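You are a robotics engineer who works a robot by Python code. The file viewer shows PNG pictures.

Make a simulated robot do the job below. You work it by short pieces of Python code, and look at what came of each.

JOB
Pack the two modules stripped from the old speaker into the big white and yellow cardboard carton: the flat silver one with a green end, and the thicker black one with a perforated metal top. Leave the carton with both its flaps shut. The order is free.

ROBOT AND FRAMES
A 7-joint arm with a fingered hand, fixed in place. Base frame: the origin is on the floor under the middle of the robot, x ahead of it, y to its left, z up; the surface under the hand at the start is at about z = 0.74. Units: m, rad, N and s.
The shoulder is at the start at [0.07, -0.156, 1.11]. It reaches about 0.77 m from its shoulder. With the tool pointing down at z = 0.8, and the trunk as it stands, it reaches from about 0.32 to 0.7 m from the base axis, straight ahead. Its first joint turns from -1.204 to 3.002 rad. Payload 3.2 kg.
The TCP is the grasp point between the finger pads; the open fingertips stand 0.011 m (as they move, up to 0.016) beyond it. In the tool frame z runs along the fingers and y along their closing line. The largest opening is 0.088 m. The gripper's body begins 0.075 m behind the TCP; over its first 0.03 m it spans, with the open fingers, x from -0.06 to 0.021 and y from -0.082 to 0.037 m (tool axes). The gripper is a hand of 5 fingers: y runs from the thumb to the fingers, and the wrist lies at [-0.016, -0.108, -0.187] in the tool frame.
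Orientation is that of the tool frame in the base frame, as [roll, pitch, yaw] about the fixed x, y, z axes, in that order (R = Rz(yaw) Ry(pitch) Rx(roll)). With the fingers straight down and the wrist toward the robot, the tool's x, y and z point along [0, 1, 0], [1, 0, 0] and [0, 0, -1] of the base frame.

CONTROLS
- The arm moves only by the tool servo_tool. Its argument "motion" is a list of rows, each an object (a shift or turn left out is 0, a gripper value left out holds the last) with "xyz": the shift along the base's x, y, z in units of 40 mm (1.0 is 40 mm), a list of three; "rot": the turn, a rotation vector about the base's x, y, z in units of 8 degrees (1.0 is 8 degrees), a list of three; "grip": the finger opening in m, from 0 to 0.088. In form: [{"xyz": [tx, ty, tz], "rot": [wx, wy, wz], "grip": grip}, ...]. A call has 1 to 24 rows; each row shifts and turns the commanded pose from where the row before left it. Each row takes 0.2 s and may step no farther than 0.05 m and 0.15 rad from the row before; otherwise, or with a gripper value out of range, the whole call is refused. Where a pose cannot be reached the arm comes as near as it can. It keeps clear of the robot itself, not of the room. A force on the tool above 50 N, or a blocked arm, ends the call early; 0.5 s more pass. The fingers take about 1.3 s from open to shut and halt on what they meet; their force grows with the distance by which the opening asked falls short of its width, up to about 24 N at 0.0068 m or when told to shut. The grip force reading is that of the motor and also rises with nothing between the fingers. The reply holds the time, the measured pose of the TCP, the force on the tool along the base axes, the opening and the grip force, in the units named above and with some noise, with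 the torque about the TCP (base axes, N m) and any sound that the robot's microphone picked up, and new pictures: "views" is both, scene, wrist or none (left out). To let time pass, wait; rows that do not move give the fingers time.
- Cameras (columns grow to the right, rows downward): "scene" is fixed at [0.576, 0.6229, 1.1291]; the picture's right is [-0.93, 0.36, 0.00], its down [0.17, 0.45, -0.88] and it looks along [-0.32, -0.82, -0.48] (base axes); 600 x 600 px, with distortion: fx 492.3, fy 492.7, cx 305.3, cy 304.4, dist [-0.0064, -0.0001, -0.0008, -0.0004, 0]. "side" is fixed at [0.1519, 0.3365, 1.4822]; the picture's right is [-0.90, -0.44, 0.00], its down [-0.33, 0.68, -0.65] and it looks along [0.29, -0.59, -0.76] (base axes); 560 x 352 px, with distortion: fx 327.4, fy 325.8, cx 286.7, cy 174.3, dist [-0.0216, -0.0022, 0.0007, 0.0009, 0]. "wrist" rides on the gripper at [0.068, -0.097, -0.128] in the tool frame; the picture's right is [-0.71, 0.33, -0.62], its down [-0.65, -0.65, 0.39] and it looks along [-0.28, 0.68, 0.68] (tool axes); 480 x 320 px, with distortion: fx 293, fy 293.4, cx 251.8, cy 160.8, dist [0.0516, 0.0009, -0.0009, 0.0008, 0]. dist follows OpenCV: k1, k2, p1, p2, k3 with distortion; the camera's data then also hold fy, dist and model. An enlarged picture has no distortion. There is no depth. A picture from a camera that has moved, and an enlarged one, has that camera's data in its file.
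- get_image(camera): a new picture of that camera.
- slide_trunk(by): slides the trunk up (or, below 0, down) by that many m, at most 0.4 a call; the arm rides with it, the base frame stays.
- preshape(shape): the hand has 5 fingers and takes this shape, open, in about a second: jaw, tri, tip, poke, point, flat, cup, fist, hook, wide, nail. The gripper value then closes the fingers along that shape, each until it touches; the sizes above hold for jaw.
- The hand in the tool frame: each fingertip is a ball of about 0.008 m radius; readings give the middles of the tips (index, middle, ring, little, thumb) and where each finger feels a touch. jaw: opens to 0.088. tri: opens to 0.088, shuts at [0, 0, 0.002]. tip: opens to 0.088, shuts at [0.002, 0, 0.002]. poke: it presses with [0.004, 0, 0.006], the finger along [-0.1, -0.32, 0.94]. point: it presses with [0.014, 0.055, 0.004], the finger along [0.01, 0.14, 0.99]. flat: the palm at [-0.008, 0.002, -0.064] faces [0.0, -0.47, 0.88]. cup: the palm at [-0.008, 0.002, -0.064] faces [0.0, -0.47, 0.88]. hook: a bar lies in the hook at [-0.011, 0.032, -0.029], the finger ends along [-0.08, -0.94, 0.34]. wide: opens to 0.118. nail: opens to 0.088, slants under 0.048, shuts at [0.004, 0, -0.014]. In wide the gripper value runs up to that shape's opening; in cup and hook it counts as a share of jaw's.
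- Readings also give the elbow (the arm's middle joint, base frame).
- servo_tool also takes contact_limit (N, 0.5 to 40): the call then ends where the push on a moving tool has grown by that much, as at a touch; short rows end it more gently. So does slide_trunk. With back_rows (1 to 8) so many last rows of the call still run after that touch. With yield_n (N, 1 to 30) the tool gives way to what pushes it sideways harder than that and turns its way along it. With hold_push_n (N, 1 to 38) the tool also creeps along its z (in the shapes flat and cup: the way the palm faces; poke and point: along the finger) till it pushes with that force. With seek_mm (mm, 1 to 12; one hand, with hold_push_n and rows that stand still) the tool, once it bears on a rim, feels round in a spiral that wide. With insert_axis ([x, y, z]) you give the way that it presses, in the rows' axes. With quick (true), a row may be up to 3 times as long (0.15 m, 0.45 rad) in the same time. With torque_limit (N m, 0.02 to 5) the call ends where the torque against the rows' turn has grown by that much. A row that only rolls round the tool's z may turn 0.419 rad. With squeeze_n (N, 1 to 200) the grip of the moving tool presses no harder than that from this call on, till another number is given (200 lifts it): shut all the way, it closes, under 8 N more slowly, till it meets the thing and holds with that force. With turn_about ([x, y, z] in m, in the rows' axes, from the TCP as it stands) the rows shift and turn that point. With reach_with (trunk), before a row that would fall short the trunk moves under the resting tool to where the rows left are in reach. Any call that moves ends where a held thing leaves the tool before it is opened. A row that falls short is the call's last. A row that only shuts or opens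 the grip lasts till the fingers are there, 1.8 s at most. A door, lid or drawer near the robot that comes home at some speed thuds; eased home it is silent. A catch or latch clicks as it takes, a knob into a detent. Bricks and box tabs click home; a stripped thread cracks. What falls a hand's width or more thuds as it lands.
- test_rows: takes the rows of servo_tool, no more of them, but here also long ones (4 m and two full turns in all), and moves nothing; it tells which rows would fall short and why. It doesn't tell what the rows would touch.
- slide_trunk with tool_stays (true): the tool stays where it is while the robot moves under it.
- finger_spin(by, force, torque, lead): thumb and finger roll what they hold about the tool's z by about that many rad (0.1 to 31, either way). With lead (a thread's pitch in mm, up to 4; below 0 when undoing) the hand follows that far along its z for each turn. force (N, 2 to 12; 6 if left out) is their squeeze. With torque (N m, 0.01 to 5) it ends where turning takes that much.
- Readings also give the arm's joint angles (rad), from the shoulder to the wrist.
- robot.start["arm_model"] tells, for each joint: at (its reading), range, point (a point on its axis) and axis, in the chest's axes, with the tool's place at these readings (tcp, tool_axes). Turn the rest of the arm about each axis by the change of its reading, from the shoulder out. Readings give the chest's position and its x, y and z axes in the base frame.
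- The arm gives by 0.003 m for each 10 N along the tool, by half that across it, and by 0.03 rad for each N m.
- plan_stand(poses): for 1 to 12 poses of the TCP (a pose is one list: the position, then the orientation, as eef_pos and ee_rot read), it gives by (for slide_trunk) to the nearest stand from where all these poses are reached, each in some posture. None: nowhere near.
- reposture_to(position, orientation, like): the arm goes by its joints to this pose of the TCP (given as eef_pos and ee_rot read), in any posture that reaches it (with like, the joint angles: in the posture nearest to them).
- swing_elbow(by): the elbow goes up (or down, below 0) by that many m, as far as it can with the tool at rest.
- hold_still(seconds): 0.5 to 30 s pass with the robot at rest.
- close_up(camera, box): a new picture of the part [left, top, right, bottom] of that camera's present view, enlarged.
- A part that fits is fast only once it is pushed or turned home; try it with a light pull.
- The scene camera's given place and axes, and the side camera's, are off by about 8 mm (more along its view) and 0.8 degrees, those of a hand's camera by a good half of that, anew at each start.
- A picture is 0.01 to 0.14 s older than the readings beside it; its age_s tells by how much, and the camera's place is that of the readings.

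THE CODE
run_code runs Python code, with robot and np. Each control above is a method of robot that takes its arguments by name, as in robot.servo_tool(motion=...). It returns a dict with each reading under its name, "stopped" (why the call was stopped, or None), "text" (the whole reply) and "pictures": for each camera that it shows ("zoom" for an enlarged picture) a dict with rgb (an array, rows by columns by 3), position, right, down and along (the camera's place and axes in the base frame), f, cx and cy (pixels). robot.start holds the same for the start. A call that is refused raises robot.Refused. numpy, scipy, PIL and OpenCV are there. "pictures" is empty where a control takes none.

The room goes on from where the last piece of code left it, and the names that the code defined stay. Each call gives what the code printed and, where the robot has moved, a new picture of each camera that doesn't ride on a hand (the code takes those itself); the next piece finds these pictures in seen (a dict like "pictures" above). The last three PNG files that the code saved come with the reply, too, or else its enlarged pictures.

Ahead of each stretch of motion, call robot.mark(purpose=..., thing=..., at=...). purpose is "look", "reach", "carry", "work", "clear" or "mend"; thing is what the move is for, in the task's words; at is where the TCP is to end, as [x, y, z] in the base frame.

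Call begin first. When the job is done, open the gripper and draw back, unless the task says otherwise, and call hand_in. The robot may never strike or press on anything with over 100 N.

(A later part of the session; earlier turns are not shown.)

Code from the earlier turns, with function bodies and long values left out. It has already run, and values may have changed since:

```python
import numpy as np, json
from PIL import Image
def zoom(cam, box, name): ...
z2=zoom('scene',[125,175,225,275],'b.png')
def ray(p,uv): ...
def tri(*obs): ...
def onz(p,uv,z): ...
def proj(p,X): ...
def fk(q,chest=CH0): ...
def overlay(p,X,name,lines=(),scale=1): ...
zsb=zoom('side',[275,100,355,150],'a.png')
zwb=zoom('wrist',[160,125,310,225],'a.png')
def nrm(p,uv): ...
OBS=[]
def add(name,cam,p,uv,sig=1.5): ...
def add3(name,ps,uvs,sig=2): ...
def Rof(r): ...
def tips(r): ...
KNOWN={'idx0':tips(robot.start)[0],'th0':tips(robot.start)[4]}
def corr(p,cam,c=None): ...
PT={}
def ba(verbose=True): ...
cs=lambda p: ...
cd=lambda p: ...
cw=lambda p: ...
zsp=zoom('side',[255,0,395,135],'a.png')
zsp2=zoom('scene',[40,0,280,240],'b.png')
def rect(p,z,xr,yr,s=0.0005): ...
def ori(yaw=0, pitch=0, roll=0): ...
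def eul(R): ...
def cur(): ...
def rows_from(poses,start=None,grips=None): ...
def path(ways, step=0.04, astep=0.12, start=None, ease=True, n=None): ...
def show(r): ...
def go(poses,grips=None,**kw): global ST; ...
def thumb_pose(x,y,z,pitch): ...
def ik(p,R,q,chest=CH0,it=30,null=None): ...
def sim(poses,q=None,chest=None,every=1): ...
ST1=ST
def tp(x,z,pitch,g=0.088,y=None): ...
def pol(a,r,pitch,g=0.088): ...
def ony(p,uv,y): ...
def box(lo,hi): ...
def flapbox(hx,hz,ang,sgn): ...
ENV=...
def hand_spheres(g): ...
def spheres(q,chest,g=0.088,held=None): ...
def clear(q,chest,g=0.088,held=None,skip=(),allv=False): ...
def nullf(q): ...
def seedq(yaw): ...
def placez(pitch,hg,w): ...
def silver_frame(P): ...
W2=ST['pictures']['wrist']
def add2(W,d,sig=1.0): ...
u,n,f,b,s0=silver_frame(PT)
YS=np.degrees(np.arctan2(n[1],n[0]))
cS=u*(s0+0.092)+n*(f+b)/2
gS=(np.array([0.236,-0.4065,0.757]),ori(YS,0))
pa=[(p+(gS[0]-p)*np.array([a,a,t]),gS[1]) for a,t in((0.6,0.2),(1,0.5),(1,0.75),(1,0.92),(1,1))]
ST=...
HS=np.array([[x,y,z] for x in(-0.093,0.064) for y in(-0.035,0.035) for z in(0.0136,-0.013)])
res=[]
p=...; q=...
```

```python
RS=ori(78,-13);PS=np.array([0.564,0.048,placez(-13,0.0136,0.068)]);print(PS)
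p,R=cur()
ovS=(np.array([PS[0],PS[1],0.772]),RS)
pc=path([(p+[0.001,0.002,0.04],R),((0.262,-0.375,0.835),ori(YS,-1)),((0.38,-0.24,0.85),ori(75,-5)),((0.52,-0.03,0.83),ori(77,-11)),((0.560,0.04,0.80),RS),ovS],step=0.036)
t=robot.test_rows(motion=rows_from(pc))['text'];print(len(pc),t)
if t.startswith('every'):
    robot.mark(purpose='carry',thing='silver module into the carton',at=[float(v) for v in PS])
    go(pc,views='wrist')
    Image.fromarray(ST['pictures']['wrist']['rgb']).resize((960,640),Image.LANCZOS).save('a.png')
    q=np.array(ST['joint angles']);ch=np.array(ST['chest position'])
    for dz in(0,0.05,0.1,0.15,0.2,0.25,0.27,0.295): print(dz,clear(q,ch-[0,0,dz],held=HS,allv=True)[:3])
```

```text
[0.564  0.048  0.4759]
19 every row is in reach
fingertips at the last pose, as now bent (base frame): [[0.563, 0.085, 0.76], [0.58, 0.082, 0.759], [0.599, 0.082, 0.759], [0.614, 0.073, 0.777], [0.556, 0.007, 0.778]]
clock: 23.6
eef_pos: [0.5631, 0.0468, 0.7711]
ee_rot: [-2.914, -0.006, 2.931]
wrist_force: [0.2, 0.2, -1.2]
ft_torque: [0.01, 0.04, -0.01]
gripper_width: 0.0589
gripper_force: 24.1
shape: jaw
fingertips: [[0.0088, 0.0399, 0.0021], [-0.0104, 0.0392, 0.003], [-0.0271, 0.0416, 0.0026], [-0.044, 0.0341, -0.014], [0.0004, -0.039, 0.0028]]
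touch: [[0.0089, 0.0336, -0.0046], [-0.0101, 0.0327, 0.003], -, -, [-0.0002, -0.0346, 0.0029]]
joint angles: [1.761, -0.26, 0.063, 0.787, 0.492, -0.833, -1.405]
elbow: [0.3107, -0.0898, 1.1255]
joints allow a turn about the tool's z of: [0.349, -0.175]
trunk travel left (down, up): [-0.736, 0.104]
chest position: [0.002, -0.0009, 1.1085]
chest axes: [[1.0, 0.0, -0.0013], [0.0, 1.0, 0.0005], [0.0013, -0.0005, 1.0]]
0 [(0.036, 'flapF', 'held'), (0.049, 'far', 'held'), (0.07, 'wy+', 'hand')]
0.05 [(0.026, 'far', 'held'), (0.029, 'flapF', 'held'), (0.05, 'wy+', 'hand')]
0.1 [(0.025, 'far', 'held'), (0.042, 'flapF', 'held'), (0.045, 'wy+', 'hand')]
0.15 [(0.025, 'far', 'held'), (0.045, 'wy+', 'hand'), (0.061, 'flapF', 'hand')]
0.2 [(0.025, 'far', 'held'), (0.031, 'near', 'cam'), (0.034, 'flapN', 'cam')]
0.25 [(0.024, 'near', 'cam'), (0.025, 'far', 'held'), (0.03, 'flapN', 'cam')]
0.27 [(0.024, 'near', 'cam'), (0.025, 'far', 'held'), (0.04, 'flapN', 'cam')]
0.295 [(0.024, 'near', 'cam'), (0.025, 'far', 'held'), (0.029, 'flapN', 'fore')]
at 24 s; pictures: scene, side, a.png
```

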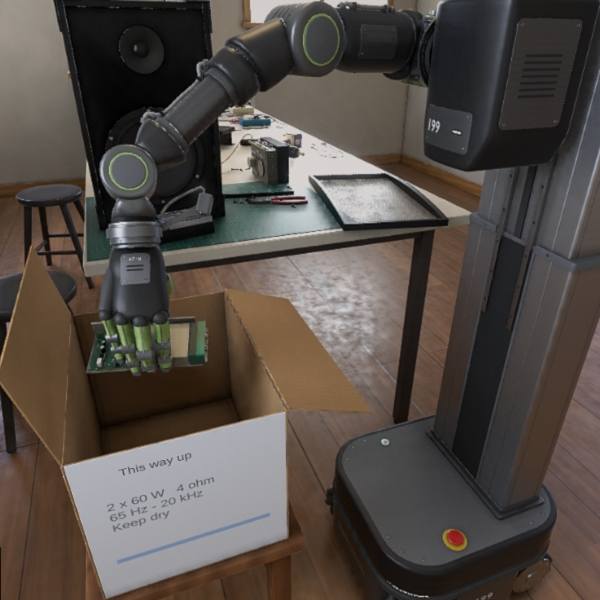

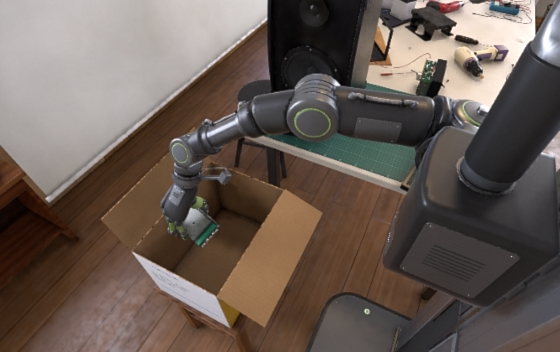

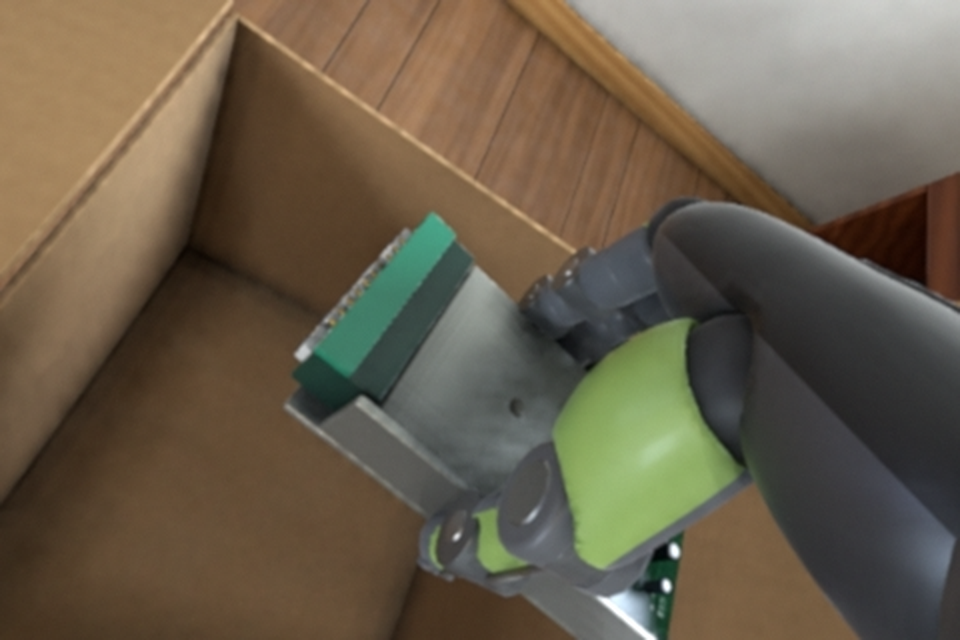

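```python
W3=ST['pictures']['wrist']
uv=(proj(cw(W3),[[0.430,0.159,0.707],[0.430,0.159,0.457],[0.430,0.0,0.707]])+.5)*2-.5;print(uv)
print(onz(cw(W3),(117.7,7.7),0.707),onz(cw(W3),(94.7,123.7),0.457))
if np.linalg.norm(uv[0]-[236,16])<25:
    robot.mark(purpose='carry',thing='silver module into the carton',at=[float(v) for v in PS])
    ST=robot.slide_trunk(by=-0.265);print(ST['text'])
    r_=robot.get_image(camera='wrist');W4=r_['pictures']['wrist']
    Image.fromarray(W4['rgb']).resize((960,640),Image.LANCZOS).save('a.png')
    y1=zoom('scene',[60,230,330,500],'b.png')
    y2=zoom('side',[120,140,330,320],'c.png')
```

```text
[[238.3302  26.2528]
 [185.2834 247.4214]
 [-67.3676 395.4751]]
[0.4273 0.1624 0.707 ] [0.4326 0.1603 0.457 ]
clock: 27.3
eef_pos: [0.564, 0.0467, 0.5062]
ee_rot: [-2.912, -0.006, 2.933]
wrist_force: [-0.7, 1.0, -1.4]
ft_torque: [-0.01, 0.02, 0.01]
gripper_width: 0.0585
gripper_force: 23.8
shape: jaw
fingertips: [[0.0088, 0.0399, 0.0021], [-0.0101, 0.0386, 0.0032], [-0.0271, 0.0416, 0.0026], [-0.044, 0.0341, -0.014], [0.0004, -0.039, 0.0028]]
touch: [[0.0096, 0.0339, -0.0049], [-0.01, 0.034, 0.0026], -, -, [-0.0004, -0.0344, 0.0034]]
joint angles: [1.749, -0.264, 0.052, 0.771, 0.501, -0.84, -1.407]
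elbow: [0.3131, -0.0894, 0.862]
trunk travel left (down, up): [-0.471, 0.369]
chest position: [0.0004, -0.0008, 0.8448]
chest axes: [[1.0, 0.0, -0.0013], [0.0, 1.0, 0.0004], [0.0013, -0.0004, 1.0]]
b.png 2.22 times; it has an f, cx and cy of its own 1091.0 545.0 165.0 (600, 600, 3)
c.png 1.92 times; it has an f, cx and cy of its own 627.1 399.9 66.5 (350, 560, 3)
at 27 s; pictures: scene, side, a.png, b.png, c.png
```

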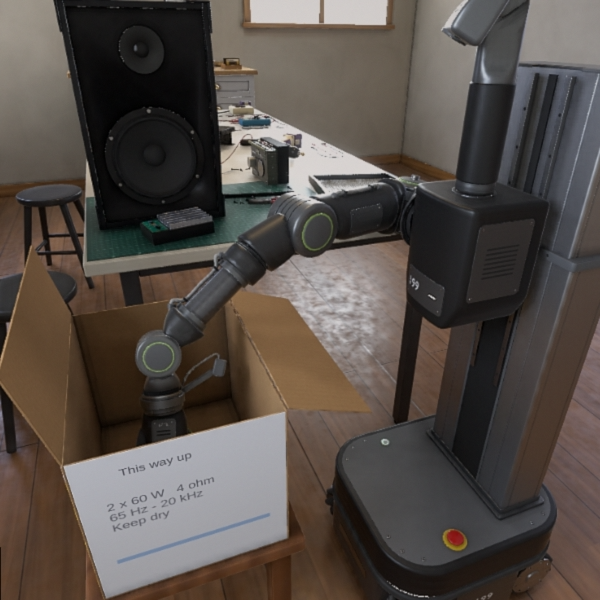

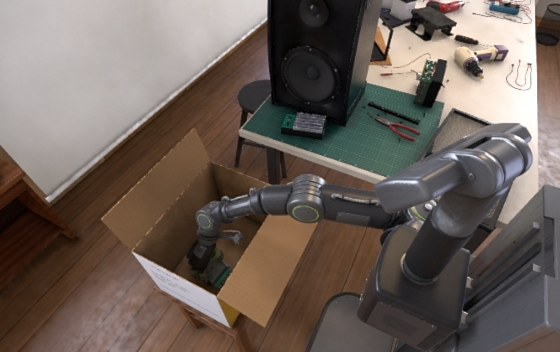

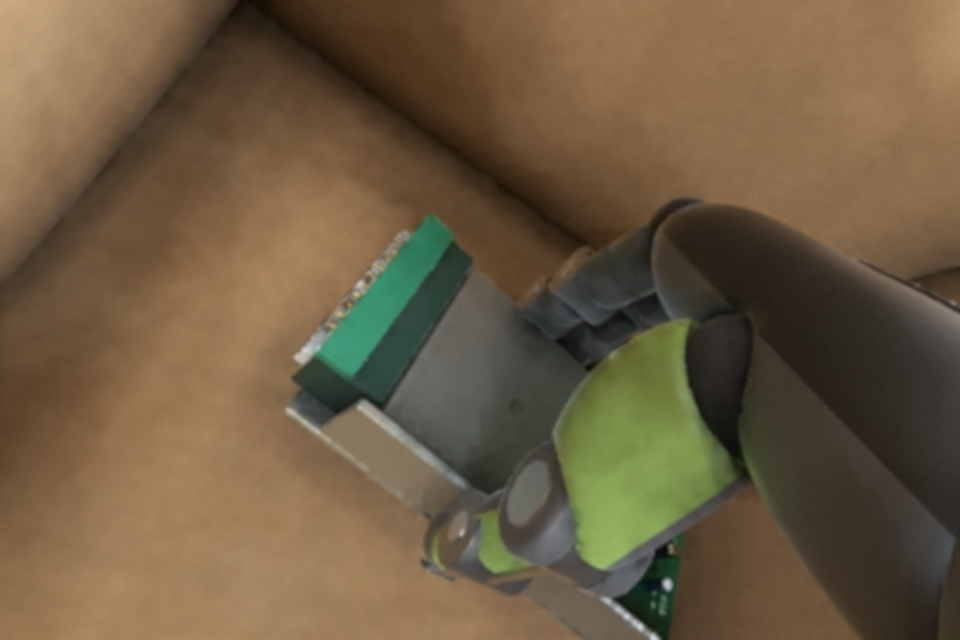

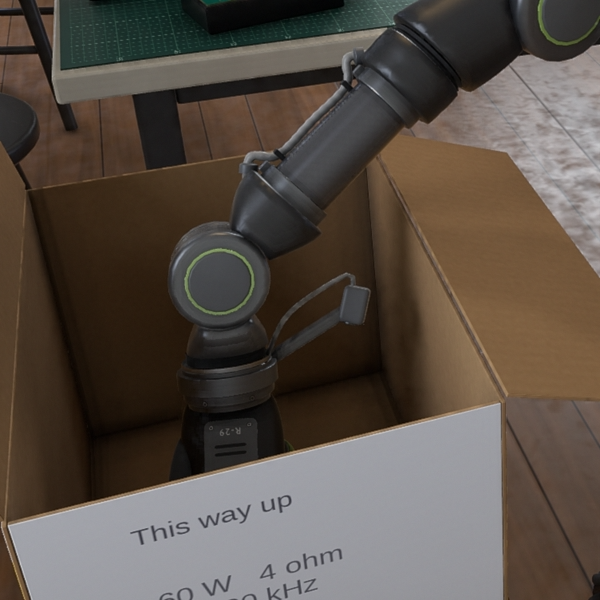

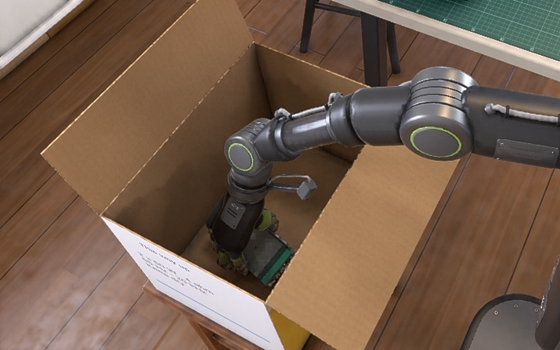

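```python
p,R=cur()
R9=ori(78,-9)
pa=[(np.array([0.565,0.047,0.497]),ori(78,-11.5)),(np.array([0.565,0.047,0.488]),ori(78,-10))]+[(np.array([0.565,0.047,z]),R9) for z in(0.482,0.478,0.474,0.470,0.467)]
q=np.array(ST['joint angles']);ch=np.array(ST['chest position'])
for p_,R_ in pa:
    q,e=ik(p_,R_,q,ch);print(p_[2],clear(q,ch,held=HS,allv=True)[:2],round(q[3],2))
go(pa,contact_limit=3.0,views='wrist')
Image.fromarray(ST['pictures']['wrist']['rgb']).resize((960,640),Image.LANCZOS).save('a.png')
y2=zoom('side',[160,210,280,300],'c.png')
```

```text
0.497 [(0.023, 'near', 'cam'), (0.024, 'far', 'held')] 0.76
0.488 [(0.022, 'near', 'cam'), (0.024, 'far', 'held')] 0.75
0.482 [(0.021, 'near', 'cam'), (0.024, 'far', 'held')] 0.74
0.478 [(0.021, 'near', 'cam'), (0.024, 'far', 'held')] 0.72
0.474 [(0.021, 'near', 'cam'), (0.024, 'far', 'held')] 0.7
0.47 [(0.02, 'near', 'fore'), (0.021, 'flapN', 'fore')] 0.68
0.467 [(0.018, 'near', 'fore'), (0.019, 'flapN', 'fore')] 0.67
clock: 29.7
eef_pos: [0.5638, 0.0467, 0.4715]
ee_rot: [-2.989, 0.002, 2.933]
wrist_force: [0.0, 0.2, 0.0]
ft_torque: [0.03, -0.01, 0.0]
gripper_width: 0.0599
gripper_force: 24.2
shape: jaw
fingertips: [[0.009, 0.0394, 0.0019], [-0.0099, 0.0382, 0.0041], [-0.0271, 0.0416, 0.0026], [-0.044, 0.0341, -0.014], [-0.0009, -0.0396, 0.0022]]
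touch: [[0.0088, 0.0343, -0.005], [-0.0101, 0.0343, 0.0033], -, -, [-0.0012, -0.0352, 0.0034]]
joint angles: [1.641, -0.208, 0.105, 0.723, 0.522, -0.775, -1.508]
elbow: [0.3133, -0.1008, 0.8328]
joints allow a turn about the tool's z of: [0.698, 0.0]
trunk travel left (down, up): [-0.471, 0.369]
chest position: [0.0003, -0.0009, 0.8448]
chest axes: [[1.0, 0.0, -0.0012], [0.0, 1.0, 0.0005], [0.0012, -0.0005, 1.0]]
stopped in row 7: the force on the tool changed by as much as was asked; the commanded pose now lies on the row's line, as far along as the tool got
c.png 3.83 times; it has an f, cx and cy of its own 1255.5 537.6 -137.6 (350, 560, 3)
at 30 s; pictures: scene, side, a.png, c.png
```

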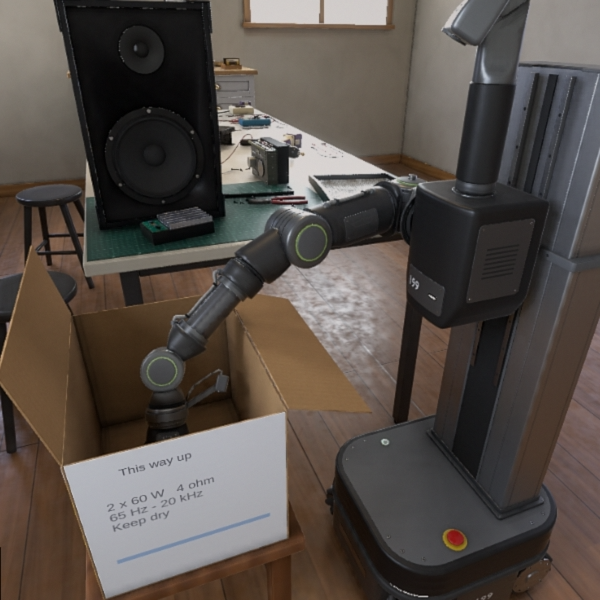

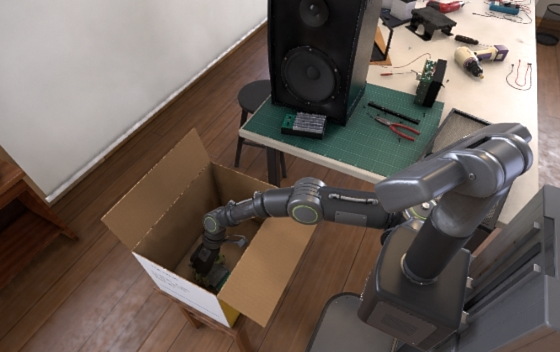

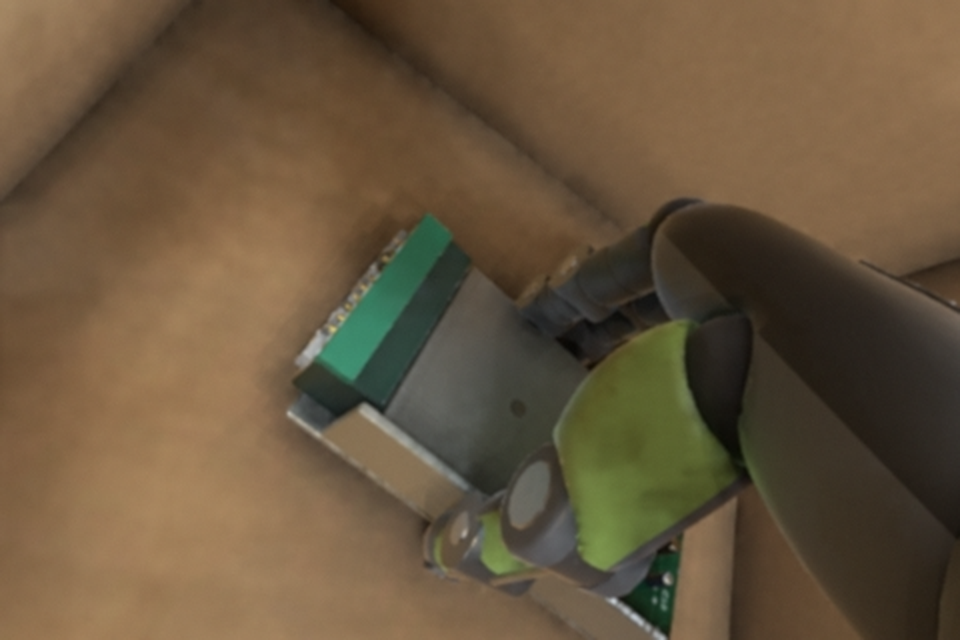

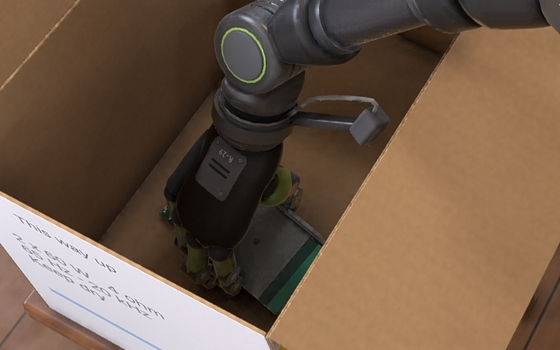

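```python
robot.mark(purpose='clear',thing='silver module',at=[0.56,0.045,0.78])
ST=robot.servo_tool(motion=[{'xyz':[0,0,0.02],'grip':0.070},{'xyz':[0,0,0.03],'grip':0.080},{'xyz':[0,0,0.02],'grip':0.088},{'grip':0.088}],views='wrist');print(ST['text'])
Image.fromarray(ST['pictures']['wrist']['rgb']).resize((960,640),Image.LANCZOS).save('a.png')
def black_frame(P):
    u=(P['finF+']-P['finF-']+P['finB+']-P['finB-'])[:2];u/=np.linalg.norm(u);n=np.array([u[1],-u[0]])
    return u,n
ub,nb=black_frame(PT)
for k in('finF+','finF-','finB+','finB-','bbF+','bbF-','pcbF+','cap'): print(k,round(PT[k][:2]@ub,4),round(PT[k][:2]@nb,4),round(PT[k][2],4))
for nm,X in (('backtop',tri((cs(z2),(92,290)),(cd(zsb),(76,96)))[0]),('pcbB',tri((cs(z2),(99,285)),(cd(zsb),(80,96)),(cw(zwb),(296,104)))[0])): print(nm,X[:2]@ub,X[:2]@nb,X[2])
print(np.degrees(np.arctan2(nb[1],nb[0])))
for a,b in (((273,278),(242,129)),((178,346),(179,154)),((381,331),(307,184)),((309,504),(237,267)),((201,462),(182,221)),((394,440),(301,254))): print('woofer screw',*tri((cs(zsp2),a),(cd(zsp),b)))
print('speaker corner',*tri((cs(zsp2),(463,541)),(cd(zsp),(331,328))),*tri((cs(zsp2),(150,575)),(cd(zsp),(143,269))))
```

```text
clock: 31.3
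eef_pos: [0.564, 0.0465, 0.4743]
ee_rot: [-2.989, 0.001, 2.933]
wrist_force: [-0.1, 0.3, 0.3]
ft_torque: [0.03, -0.02, 0.02]
gripper_width: 0.0866
gripper_force: 0.1
shape: jaw
fingertips: [[0.0091, 0.0489, -0.0009], [-0.0099, 0.052, 0.0028], [-0.0276, 0.0516, -0.001], [-0.0447, 0.0465, -0.0196], [0.0002, -0.0526, 0.0023]]
joint angles: [1.644, -0.209, 0.103, 0.719, 0.52, -0.782, -1.503]
elbow: [0.3136, -0.0973, 0.8361]
joints allow a turn about the tool's z of: [0.698, 0.0]
trunk travel left (down, up): [-0.471, 0.369]
chest position: [0.0003, -0.0009, 0.8448]
chest axes: [[1.0, 0.0, -0.0012], [0.0, 1.0, 0.0005], [0.0012, -0.0005, 1.0]]
finF+ 0.382 0.4992 0.7832
finF- 0.2865 0.4987 0.783
finB+ 0.3815 0.5713 0.784
finB- 0.2861 0.5718 0.7833
bbF+ 0.4213 0.4974 0.7452
bbF- 0.2841 0.4973 0.7448
pcbF+ 0.4196 0.5008 0.7726
cap 0.402 0.5099 0.7805
backtop 0.4214233192180563 0.5716901962994417 0.7715684993189936
pcbB 0.41904345930185155 0.5718882228737108 0.7727972759019566
-75.67336568227356
woofer screw [ 0.4961 -0.5078  0.9908] [0.0008, 0.0008]
woofer screw [ 0.5785 -0.5074  0.94  ] [0.0006, 0.0006]
woofer screw [ 0.4107 -0.5083  0.9433] [0.0, 0.0]
woofer screw [ 0.4915 -0.5068  0.7976] [0.0007, 0.0007]
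woofer screw [ 0.5764 -0.5117  0.8417] [0.0004, 0.0004]
woofer screw [ 0.4077 -0.5078  0.8472] [0.0014, 0.0014]
speaker corner [ 0.3523 -0.5062  0.7464] [0.0004, 0.0004] [ 0.6357 -0.5062  0.7472] [0.0001, 0.0001]
at 31 s; pictures: scene, side, a.png
```

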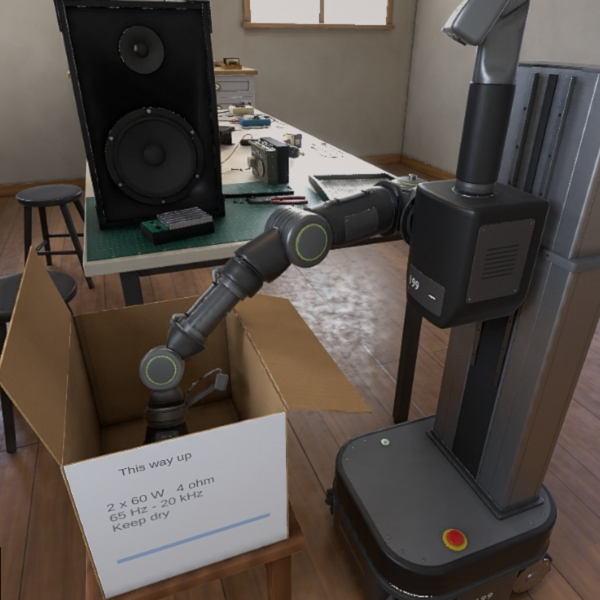

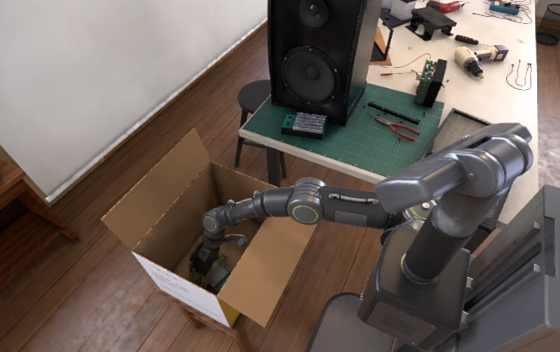

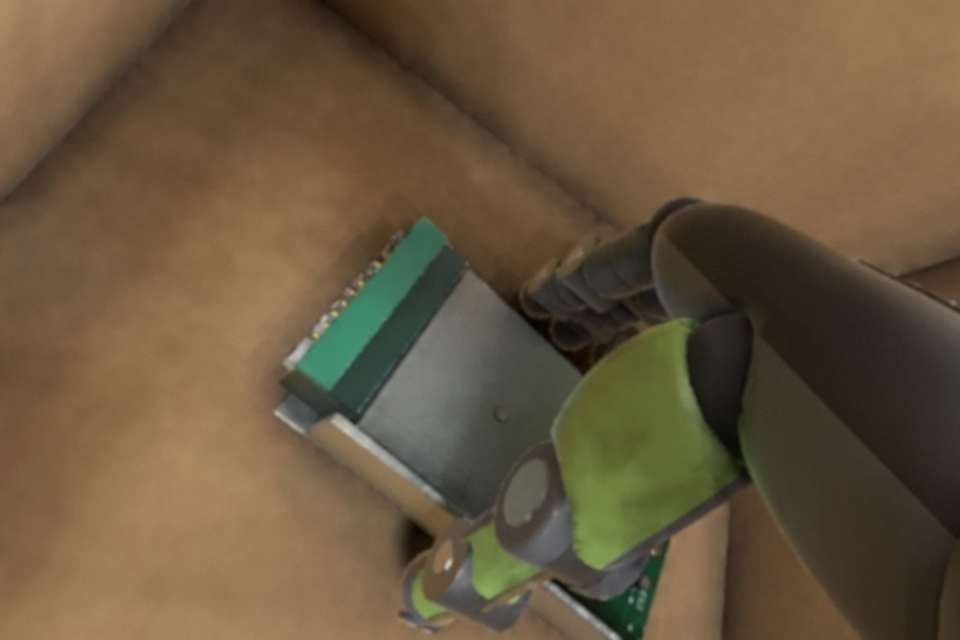

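```python
def ontool(p,uv,st,x):
    o,d=ray(p,uv);R=Rof(st);t=np.array(st['eef_pos']);o=R.T@(o-t);d=R.T@d;return o+d*(x-o[0])/d[0]
for nm,uv,x in(('idx tip',(76,337),0.009),('idx DIP',(116,325),0.018),('idx PIP',(176,283),0.018),('idx knuckle',(283,197),0.014),('th tip',(359,482),0),('th DIP',(397,453),0.010),('th PIP',(435,374),0.012),
  ('idx inner a',(100,353),0.009),('idx inner b',(152,320),0.009),('idx inner c',(215,282),0.009),('idx inner d',(280,235),0.009),('th inner a',(337,475),0),('th inner b',(361,418),0),('th inner c',(388,365),0),('th inner d',(394,320),0)):
    print(nm,ontool(cs(y4o) if 'y4o' in dir() else cs([o[2] for o in OBS if o[0]=='th1' and o[1]=='scene'][0]),uv,ST1,x))
print(ST1['fingertips'])
```

```text
idx tip [ 0.009   0.0502 -0.0019]
idx DIP [ 0.018   0.0452 -0.014 ]
idx PIP [ 0.018   0.038  -0.0338]
idx knuckle [ 0.014   0.0256 -0.071 ]
th tip [ 0.     -0.0513  0.0018]
th DIP [ 0.01   -0.0517 -0.0161]
th PIP [ 0.012  -0.0457 -0.0453]
idx inner a [ 0.009   0.0418 -0.0008]
idx inner b [ 0.009   0.0348 -0.0173]
idx inner c [ 0.009   0.026  -0.0368]
idx inner d [ 0.009   0.0182 -0.0591]
th inner a [ 0.     -0.0439  0.0031]
th inner b [ 0.     -0.0393 -0.0174]
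th inner c [ 0.     -0.0362 -0.0369]
th inner d [ 0.     -0.0293 -0.0507]
[[0.0081, 0.0507, -0.0015], [-0.0093, 0.0518, 0.0032], [-0.0274, 0.0506, -0.0012], [-0.046, 0.0469, -0.02], [-0.0003, -0.0521, 0.0019]]
at 31 s; pictures: none, as the robot has not moved
```

```python
YB=np.degrees(np.arctan2(nb[1],nb[0]))
ENV['speaker']=box([0.352,-0.78,0.74],[0.64,-0.506,1.19])
ENV['black']=(np.r_[ub*0.3528+nb*0.5353,0.7635],np.stack([np.r_[ub,0],[-ub[1],ub[0],0],[0,0,1]],1),np.array([0.069,0.0385,0.0205]))
def bpos(u_,n_,z): return np.r_[ub*u_+nb*n_,z]
RB=ori(YB,-7)
preB=(bpos(0.357,0.527,0.815),RB);gB=(bpos(0.357,0.538,0.765),RB)
p,R=cur()
wB=[(p+[0,0,0.06],R),((0.562,0.04,0.62),ori(74,-9)),((0.55,0.0,0.73),ori(48,-6)),((0.52,-0.11,0.82),ori(5,-4)),((0.485,-0.26,0.855),ori(-42,-5)),((0.474,-0.385,0.845),ori(YB+3,-7)),preB]
pa=path(wB,step=0.044,astep=0.135);print(len(pa),preB[0])
def simc(poses,held=None,g=0.088,skip=(),q=None,pr=True):
    q=np.array(ST['joint angles']) if q is None else q;ch=np.array(ST['chest position'])
    for i,(p_,R_) in enumerate(poses):
        q,e=ik(p_,R_,q,ch,it=12,null=nullf)
        if pr: print(i,np.round(p_,3),np.round(q,2),'%.3f'%e,clear(q,ch,g=g,held=held,skip=skip))
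    return q
q=simc(pa+[gB])
print(robot.test_rows(motion=rows_from(pa[1::2]+[pa[-1],gB]))['text'])
print(robot.test_rows(motion=rows_from(pa[:24]))['text'])
```

```text
25 [ 0.4763 -0.4223  0.815 ]
0 [0.564 0.046 0.498] [ 1.74 -0.24  0.05  0.81  0.63 -0.8  -1.54] 0.000 (0.02, 'near', 'cam')
1 [0.564 0.046 0.541] [ 1.89 -0.25  0.03  0.93  0.68 -0.83 -1.54] 0.000 (0.02, 'near', 'cam')
2 [0.563 0.044 0.584] [ 2.04 -0.27  0.03  1.03  0.71 -0.86 -1.5 ] 0.000 (0.029, 'near', 'cam')
3 [0.562 0.039 0.626] [ 2.17 -0.27  0.03  1.12  0.72 -0.89 -1.44] 0.000 (0.054, 'wy+', 'hand')
4 [0.559 0.031 0.662] [ 2.31 -0.27  0.03  1.24  0.76 -0.86 -1.35] 0.000 (0.055, 'far', 'hand')
5 [0.556 0.019 0.695] [ 2.45 -0.26  0.02  1.35  0.77 -0.83 -1.26] 0.000 (0.058, 'far', 'hand')
6 [0.551 0.005 0.723] [ 2.56 -0.25  0.02  1.44  0.77 -0.8  -1.15] 0.000 (0.064, 'far', 'hand')
7 [ 0.547 -0.01   0.744] [ 2.66 -0.25  0.01  1.52  0.75 -0.77 -1.04] 0.000 (0.072, 'flapF', 'hand')
8 [ 0.542 -0.027  0.764] [ 2.74 -0.24 -0.01  1.59  0.71 -0.75 -0.91] 0.000 (0.082, 'flapF', 'hand')
9 [ 0.537 -0.046  0.782] [ 2.82 -0.24 -0.02  1.64  0.66 -0.73 -0.77] 0.000 (0.088, 'near', 'hand')
10 [ 0.531 -0.067  0.797] [ 2.89 -0.23 -0.04  1.69  0.59 -0.72 -0.63] 0.000 (0.096, 'near', 'hand')
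11 [ 0.526 -0.088  0.81 ] [ 2.95 -0.22 -0.06  1.73  0.51 -0.71 -0.47] 0.000 (0.104, 'near', 'hand')
12 [ 0.52 -0.11  0.82] [ 2.97 -0.22 -0.08  1.77  0.42 -0.7  -0.32] 0.016 (0.099, 'flapN', 'hand')
13 [ 0.514 -0.131  0.828] [ 2.97 -0.22 -0.11  1.79  0.34 -0.71 -0.17] 0.036 (0.08, 'wy-', 'hand')
14 [ 0.508 -0.154  0.836] [ 2.97 -0.22 -0.14  1.8   0.25 -0.73 -0.02] 0.051 (0.068, 'wy-', 'hand')
15 [ 0.502 -0.177  0.843] [ 2.97 -0.22 -0.17  1.81  0.17 -0.75  0.12] 0.062 (0.064, 'wy-', 'hand')
16 [ 0.496 -0.202  0.849] [ 2.97 -0.21 -0.2   1.81  0.08 -0.78  0.26] 0.066 (0.066, 'table', 'hand')
17 [ 0.49  -0.227  0.853] [ 2.97 -0.19 -0.23  1.8  -0.02 -0.81  0.4 ] 0.064 (0.05, 'table', 'hand')
18 [ 0.486 -0.253  0.855] [ 2.97 -0.14 -0.26  1.77 -0.13 -0.85  0.55] 0.056 (0.049, 'table', 'hand')
19 [ 0.482 -0.281  0.855] [ 2.97 -0.07 -0.27  1.73 -0.26 -0.89  0.71] 0.045 (0.045, 'black', 'hand')
20 [ 0.479 -0.311  0.853] [ 2.97  0.02 -0.27  1.69 -0.4  -0.95  0.86] 0.033 (0.032, 'black', 'hand')
21 [ 0.476 -0.342  0.851] [ 2.97  0.12 -0.27  1.62 -0.54 -1.02  1.01] 0.019 (0.034, 'black', 'hand')
22 [ 0.474 -0.375  0.847] [ 2.97  0.23 -0.25  1.54 -0.66 -1.11  1.13] 0.000 (0.045, 'black', 'hand')
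23 [ 0.475 -0.409  0.829] [ 2.92  0.34 -0.25  1.48 -0.77 -1.12  1.2 ] 0.000 (0.022, 'speaker', 'hand')
24 [ 0.476 -0.422  0.815] [ 2.89  0.4  -0.24  1.47 -0.82 -1.11  1.23] 0.000 (0.009, 'speaker', 'hand')
25 [ 0.479 -0.433  0.765] [ 2.83  0.44 -0.26  1.53 -0.88 -0.99  1.3 ] 0.000 (-0.003, 'black', 'hand')
every row is in reach
fingertips at the last pose, as now bent (base frame): [[0.5, -0.477, 0.759], [0.482, -0.484, 0.755], [0.465, -0.488, 0.759], [0.448, -0.491, 0.779], [0.466, -0.381, 0.769]]
every row is in reach
fingertips at the last pose, as now bent (base frame): [[0.497, -0.452, 0.823], [0.479, -0.46, 0.819], [0.462, -0.464, 0.823], [0.445, -0.467, 0.842], [0.461, -0.357, 0.833]]
at 31 s; pictures: scene, side
```

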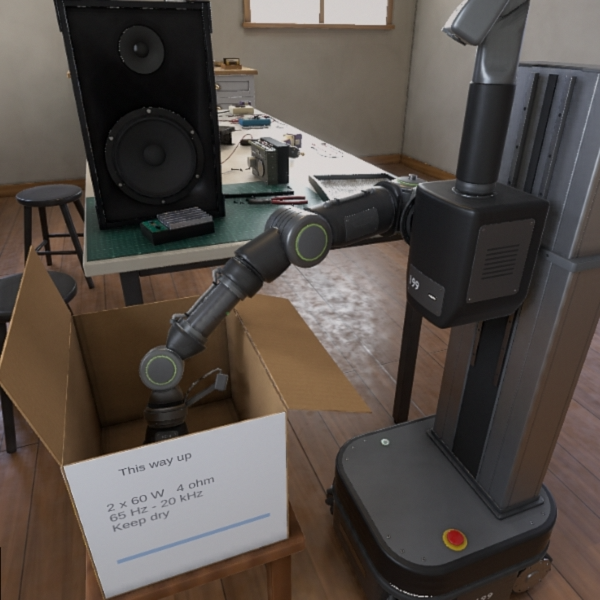

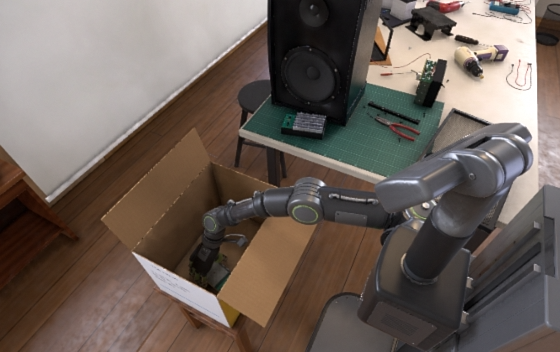

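```python
preB=(bpos(0.357,0.518,0.818),RB)
wB=[(p+[0,0,0.06],R),((0.564,0.04,0.62),ori(74,-9)),((0.572,0.0,0.715),ori(47,-6)),((0.575,-0.10,0.775),ori(5,-4)),((0.54,-0.24,0.812),ori(-38,-5)),((0.49,-0.365,0.828),ori(YB+5,-7)),preB]
pa=path(wB,step=0.045,astep=0.138);print(len(pa),preB[0])
q=simc(pa)
t=robot.test_rows(motion=rows_from(pa[:24]))['text'];print(t)
rows=rows_from(pa);print(max(np.linalg.norm(r_['xyz'])*0.04 for r_ in rows),max(np.radians(np.linalg.norm(r_['rot'])*8) for r_ in rows))
```

```text
24 [ 0.4741 -0.4136  0.818 ]
0 [0.564 0.046 0.499] [ 1.75 -0.24  0.05  0.82  0.63 -0.8  -1.54] 0.000 (0.02, 'near', 'cam')
1 [0.564 0.046 0.543] [ 1.9  -0.26  0.03  0.94  0.68 -0.83 -1.53] 0.000 (0.02, 'near', 'cam')
2 [0.564 0.044 0.588] [ 2.04 -0.27  0.03  1.03  0.7  -0.87 -1.49] 0.000 (0.032, 'near', 'cam')
3 [0.564 0.038 0.629] [ 2.17 -0.27  0.03  1.11  0.72 -0.89 -1.43] 0.000 (0.054, 'far', 'hand')
4 [0.566 0.029 0.662] [ 2.29 -0.26  0.02  1.21  0.74 -0.86 -1.32] 0.000 (0.048, 'far', 'hand')
5 [0.569 0.017 0.69 ] [ 2.39 -0.25  0.01  1.28  0.75 -0.83 -1.21] 0.000 (0.043, 'far', 'hand')
6 [0.572 0.003 0.711] [ 2.47 -0.24  0.    1.34  0.74 -0.79 -1.1 ] 0.000 (0.041, 'far', 'hand')
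7 [ 0.573 -0.012  0.727] [ 2.54 -0.23 -0.01  1.4   0.71 -0.75 -0.98] 0.000 (0.043, 'flapF', 'hand')
8 [ 0.574 -0.029  0.74 ] [ 2.59 -0.23 -0.02  1.45  0.67 -0.71 -0.84] 0.000 (0.046, 'flapF', 'hand')
9 [ 0.574 -0.047  0.751] [ 2.64 -0.22 -0.03  1.5   0.61 -0.67 -0.7 ] 0.000 (0.05, 'flapF', 'hand')
10 [ 0.575 -0.067  0.761] [ 2.69 -0.22 -0.05  1.53  0.54 -0.65 -0.54] 0.000 (0.055, 'flapF', 'hand')
11 [ 0.575 -0.088  0.77 ] [ 2.72 -0.21 -0.07  1.56  0.46 -0.63 -0.38] 0.000 (0.061, 'flapF', 'hand')
12 [ 0.575 -0.109  0.778] [ 2.74 -0.2  -0.09  1.57  0.36 -0.62 -0.2 ] 0.000 (0.066, 'flapF', 'hand')
13 [ 0.572 -0.132  0.786] [ 2.77 -0.19 -0.11  1.58  0.24 -0.63 -0.02] 0.000 (0.071, 'flapF', 'hand')
14 [ 0.566 -0.157  0.794] [ 2.79 -0.17 -0.12  1.6   0.12 -0.65  0.16] 0.000 (0.072, 'wy-', 'hand')
15 [ 0.558 -0.183  0.8  ] [ 2.82 -0.14 -0.14  1.61 -0.   -0.68  0.34] 0.000 (0.078, 'wy-', 'hand')
16 [ 0.549 -0.21   0.806] [ 2.84 -0.1  -0.15  1.62 -0.13 -0.72  0.51] 0.000 (0.068, 'table', 'hand')
17 [ 0.541 -0.238  0.812] [ 2.86 -0.05 -0.16  1.62 -0.25 -0.77  0.67] 0.000 (0.058, 'table', 'hand')
18 [ 0.531 -0.265  0.817] [ 2.87  0.01 -0.17  1.61 -0.37 -0.84  0.82] 0.000 (0.052, 'black', 'hand')
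19 [ 0.52  -0.293  0.822] [ 2.88  0.07 -0.18  1.59 -0.47 -0.91  0.95] 0.000 (0.032, 'black', 'hand')
20 [ 0.507 -0.323  0.826] [ 2.89  0.14 -0.19  1.57 -0.56 -0.99  1.06] 0.000 (0.025, 'black', 'hand')
21 [ 0.494 -0.355  0.828] [ 2.9   0.21 -0.21  1.53 -0.65 -1.07  1.16] 0.000 (0.027, 'black', 'hand')
22 [ 0.48  -0.395  0.823] [ 2.9   0.31 -0.24  1.51 -0.75 -1.1   1.22] 0.000 (0.022, 'black', 'hand')
23 [ 0.474 -0.414  0.818] [ 2.91  0.37 -0.24  1.5  -0.81 -1.11  1.24] 0.000 (0.017, 'black', 'hand')
every row is in reach
fingertips at the last pose, as now bent (base frame): [[0.495, -0.458, 0.813], [0.477, -0.465, 0.808], [0.46, -0.469, 0.813], [0.443, -0.472, 0.832], [0.461, -0.362, 0.822]]
0.0444696516108411 0.1363785570501158
at 31 s; pictures: scene, side
```

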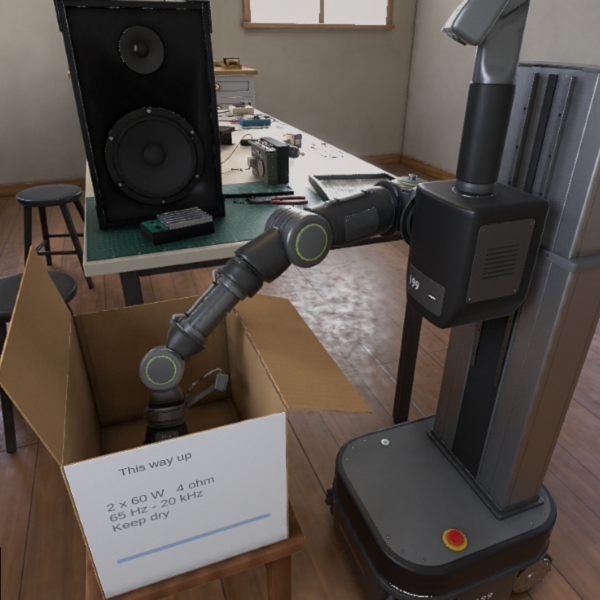

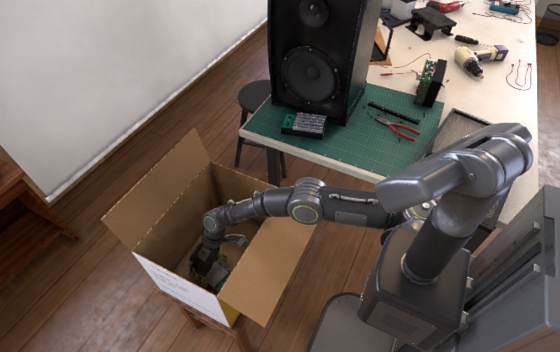

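```python
robot.mark(purpose='reach',thing='thicker black module',at=[float(v) for v in gB[0]])
go(pa,views='wrist');ST5=ST
W5=ST['pictures']['wrist']
overlay(cw(W5),[PT[k] for k in('finF+','finF-','finB+','finB-','bbF+','bbF-','pcbF+','cap','n40','n45')],'a.png',scale=2)
y1=zoom('scene',[110,140,240,270],'b.png')
y2=zoom('side',[160,170,300,300],'c.png')
```

```text
clock: 37.2
eef_pos: [0.4738, -0.4138, 0.8186]
ee_rot: [-3.02, 0.003, 0.256]
wrist_force: [0.7, -0.1, 1.0]
ft_torque: [-0.03, 0.0, 0.01]
gripper_width: 0.0866
gripper_force: 0.1
shape: jaw
fingertips: [[0.0091, 0.0489, -0.0009], [-0.0099, 0.052, 0.0028], [-0.0271, 0.0511, -0.0012], [-0.0447, 0.0465, -0.0196], [0.0002, -0.0526, 0.0023]]
joint angles: [2.635, -0.15, -0.763, 1.503, 0.117, -0.944, 0.7]
elbow: [0.2082, -0.1396, 1.0551]
joints allow a turn about the tool's z of: [1.047, -2.269]
trunk travel left (down, up): [-0.471, 0.369]
chest position: [-0.0001, -0.0014, 0.8462]
chest axes: [[1.0, 0.0, -0.0007], [0.0, 1.0, 0.0012], [0.0007, -0.0012, 1.0]]
b.png 4.61 times; it has an f, cx and cy of its own 2270.3 901.0 758.0 (600, 600, 3)
c.png 2.66 times; it has an f, cx and cy of its own 871.2 432.1 11.6 (350, 560, 3)
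at 37 s; pictures: scene, side, a.png, b.png, c.png
```

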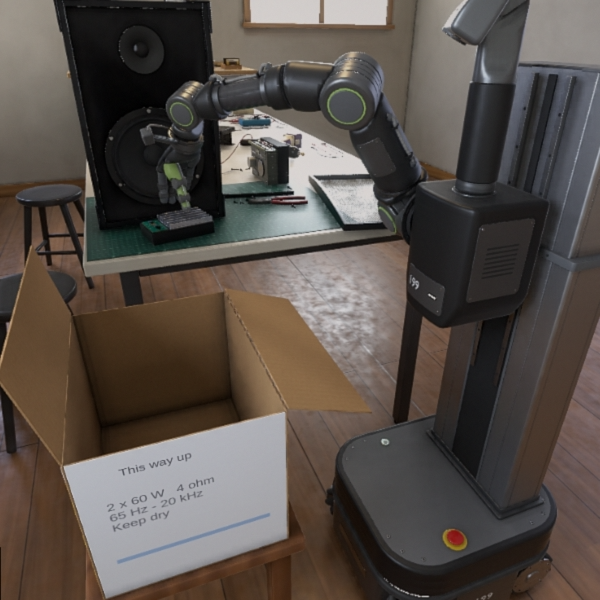

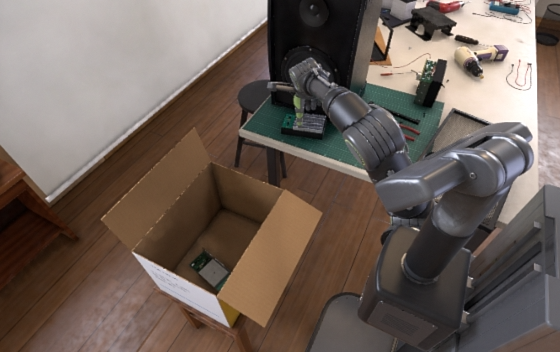

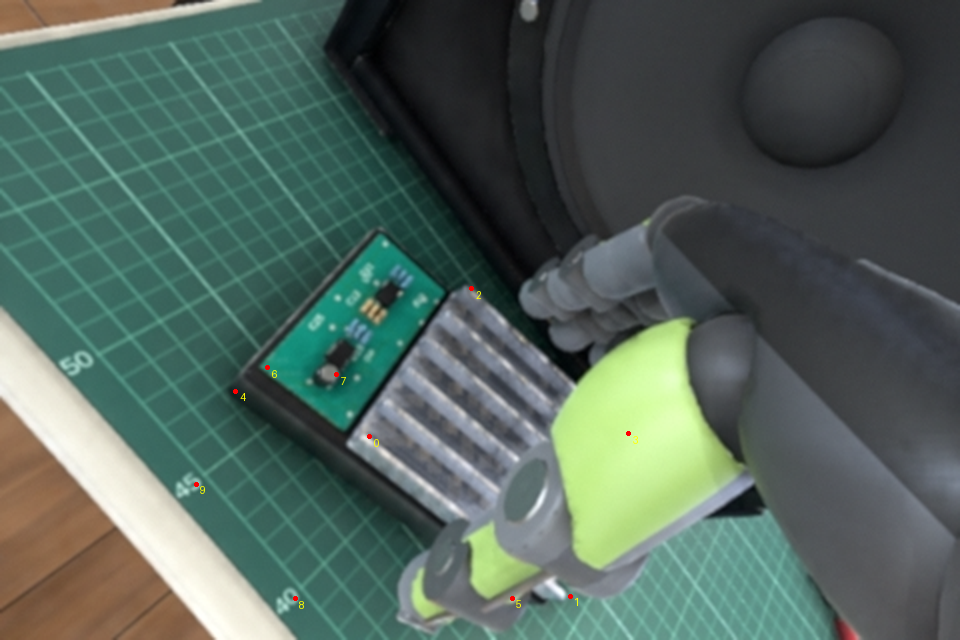

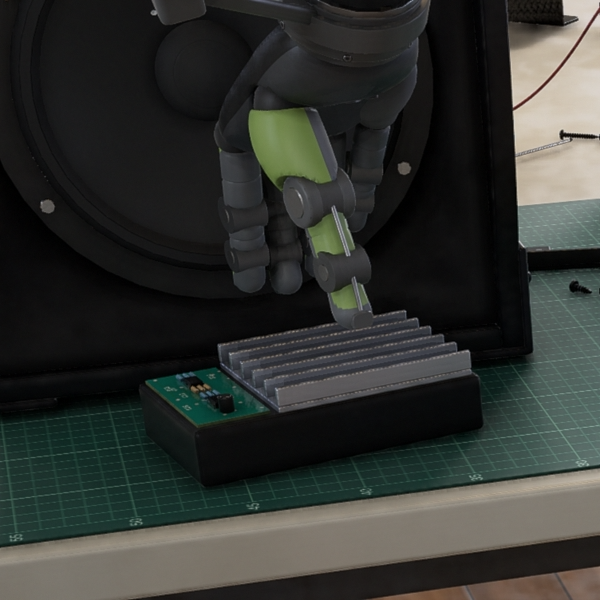

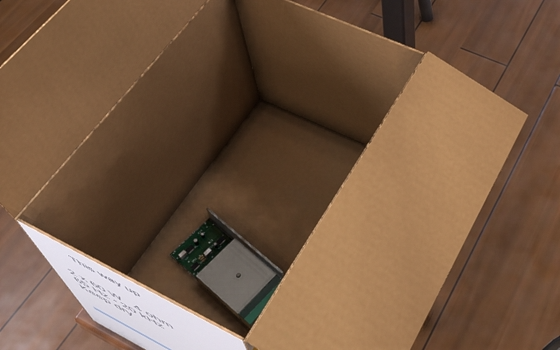

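```python
zz=robot.close_up(camera='wrist',box=[100,100,280,240])['pictures']['zoom'];Image.fromarray(zz['rgb']).resize((960,640),Image.LANCZOS).save('a.png')
add2(W5,{'finF+':(361,436),'finB+':(467,287),'pcbF+':(260,366),'cap':(327,374),'n45':(188,485),'n40':(287,601),'finF-':(564,596)},0.8)
add('pcbB+','wrist',W5,((381+.5)/2-.5,(233+.5)/2-.5),0.8);add('pcbB+','scene',z2,(99,285),2.5);add('pcbB+','side',zsb,(80,96),2.5)
KNOWN['idx5']=tips(ST5)[0];KNOWN['th5']=tips(ST5)[4];KNOWN['mid5']=tips(ST5)[1]
print(proj(cs(y1),[KNOWN['idx5'],KNOWN['mid5'],KNOWN['th5']]))
add('idx5','scene',y1,(250,277),2.5);add('mid5','scene',y1,(286,278),2.5);add('th5','scene',y1,(349,312),2.5)
ba()
for k in('finF+','finF-','finB+','finB-','bbF+','bbF-','pcbF+','pcbB+','cap','n45'): print(k,round(PT[k][:2]@ub,4),round(PT[k][:2]@nb,4),round(PT[k][2],4))
print(proj(cs(y1),[KNOWN['idx5'],KNOWN['mid5'],KNOWN['th5']]))
print((proj(cw(W5),[PT[k] for k in('finF+','finB+','pcbF+','cap','n45','n40')])+.5)*2-.5)
for k,uv in {'finF+':(361,436),'finB+':(467,287),'pcbF+':(260,366),'pcbB+':(381,233)}.items():
    X=onz(cw(W5),((uv[0]+.5)/2-.5,(uv[1]+.5)/2-.5),PT[k][2]);print(k,X[:2]@ub,X[:2]@nb)
```

```text
[[245.846  280.0564]
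 [283.2192 280.2471]
 [349.3651 312.8167]]
cost 20.20430428237863 {'scene': array([-0.0022, -0.0025, -0.0084, -0.0059, -0.0041, -0.0115]), 'side': array([-0.0009,  0.0019, -0.0027, -0.0052, -0.0047, -0.0023]), 'wrist': array([ 0.0015,  0.0023, -0.0084,  0.0072, -0.0107,  0.0062])}
  big idx1 scene [-7.6874 -0.5198]
finF+ 0.3834 0.4984 0.7828
finF- 0.2879 0.4984 0.7822
finB+ 0.3828 0.5712 0.7834
finB- 0.2875 0.5715 0.7827
bbF+ 0.4225 0.4968 0.7448
bbF- 0.2853 0.4969 0.7443
pcbF+ 0.4208 0.5003 0.7722
pcbB+ 0.4204 0.5706 0.7725
cap 0.4036 0.5088 0.7802
n45 0.4119 0.4663 0.7427
[[248.2336 278.2667]
 [285.5659 278.448 ]
 [351.1805 311.5183]]
[[361.3671 436.0266]
 [466.5853 287.1502]
 [259.8928 366.0794]
 [327.65   374.0874]
 [187.8763 484.8778]
 [287.2213 600.8009]]
finF+ 0.3834879360271204 0.498333403139939
finB+ 0.3826687806966115 0.5713767199594142
pcbF+ 0.42081861214449523 0.5003747215478471
pcbB+ 0.42048392496975445 0.5707617681447753
at 37 s; pictures: a.png
```

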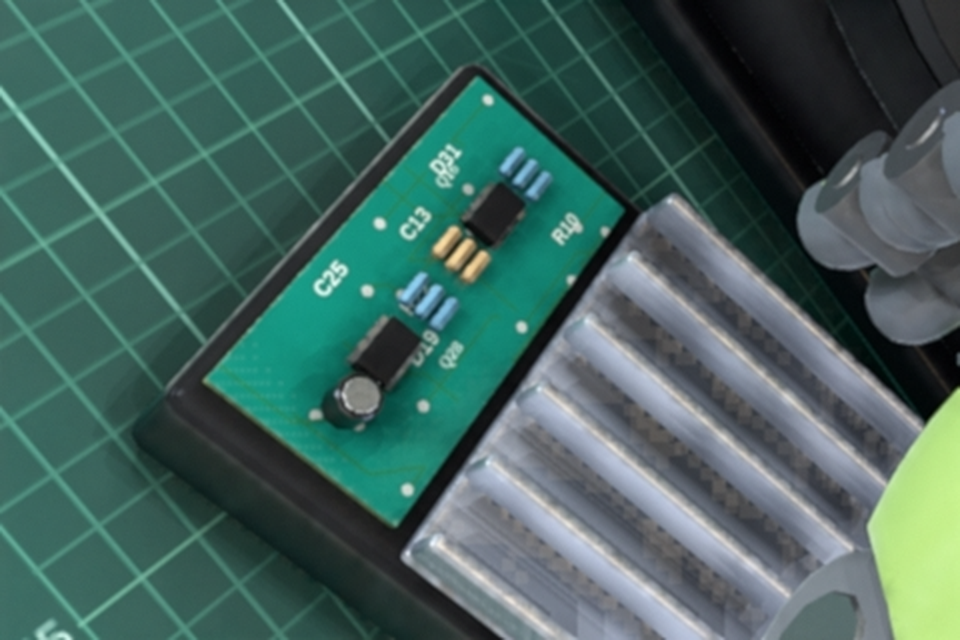

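```python
pa=[(bpos(0.358,n_,z_),RB) for n_,z_ in((0.527,0.811),(0.534,0.802),(0.5352,0.792),(0.5356,0.783),(0.5365,0.775),(0.5372,0.769),(0.5375,0.7645))]
robot.mark(purpose='reach',thing='thicker black module',at=[float(v) for v in pa[-1][0]])
go(pa,contact_limit=4.0,views='wrist')
print(np.array(ST['eef_pos'][:2])@nb)
Image.fromarray(ST['pictures']['wrist']['rgb']).resize((960,640),Image.LANCZOS).save('a.png')
y1=zoom('scene',[125,165,225,265],'b.png')
```

```text
clock: 40.0
eef_pos: [0.4792, -0.4312, 0.7637]
ee_rot: [-3.019, 0.003, 0.248]
wrist_force: [-0.6, -1.1, -0.2]
ft_torque: [-0.01, -0.02, 0.0]
gripper_width: 0.0867
gripper_force: 0.0
shape: jaw
fingertips: [[0.0091, 0.0489, -0.0009], [-0.0099, 0.052, 0.0028], [-0.0271, 0.0511, -0.0012], [-0.0447, 0.0465, -0.0196], [0.0002, -0.0526, 0.0023]]
touch: [[0.0099, 0.034, -0.0217], -, -, -, -]
joint angles: [2.538, -0.091, -0.75, 1.525, 0.127, -0.808, 0.721]
elbow: [0.2309, -0.1505, 1.0385]
joints allow a turn about the tool's z of: [1.047, -2.269]
trunk travel left (down, up): [-0.471, 0.369]
chest position: [-0.0001, -0.0016, 0.8462]
chest axes: [[1.0, 0.0, -0.0007], [0.0, 1.0, 0.0015], [0.0007, -0.0015, 1.0]]
0.5363677995611936
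b.png 5.99 times; it has an f, cx and cy of its own 2950.6 1081.2 835.2 (600, 600, 3)
at 40 s; pictures: scene, side, a.png, b.png
```

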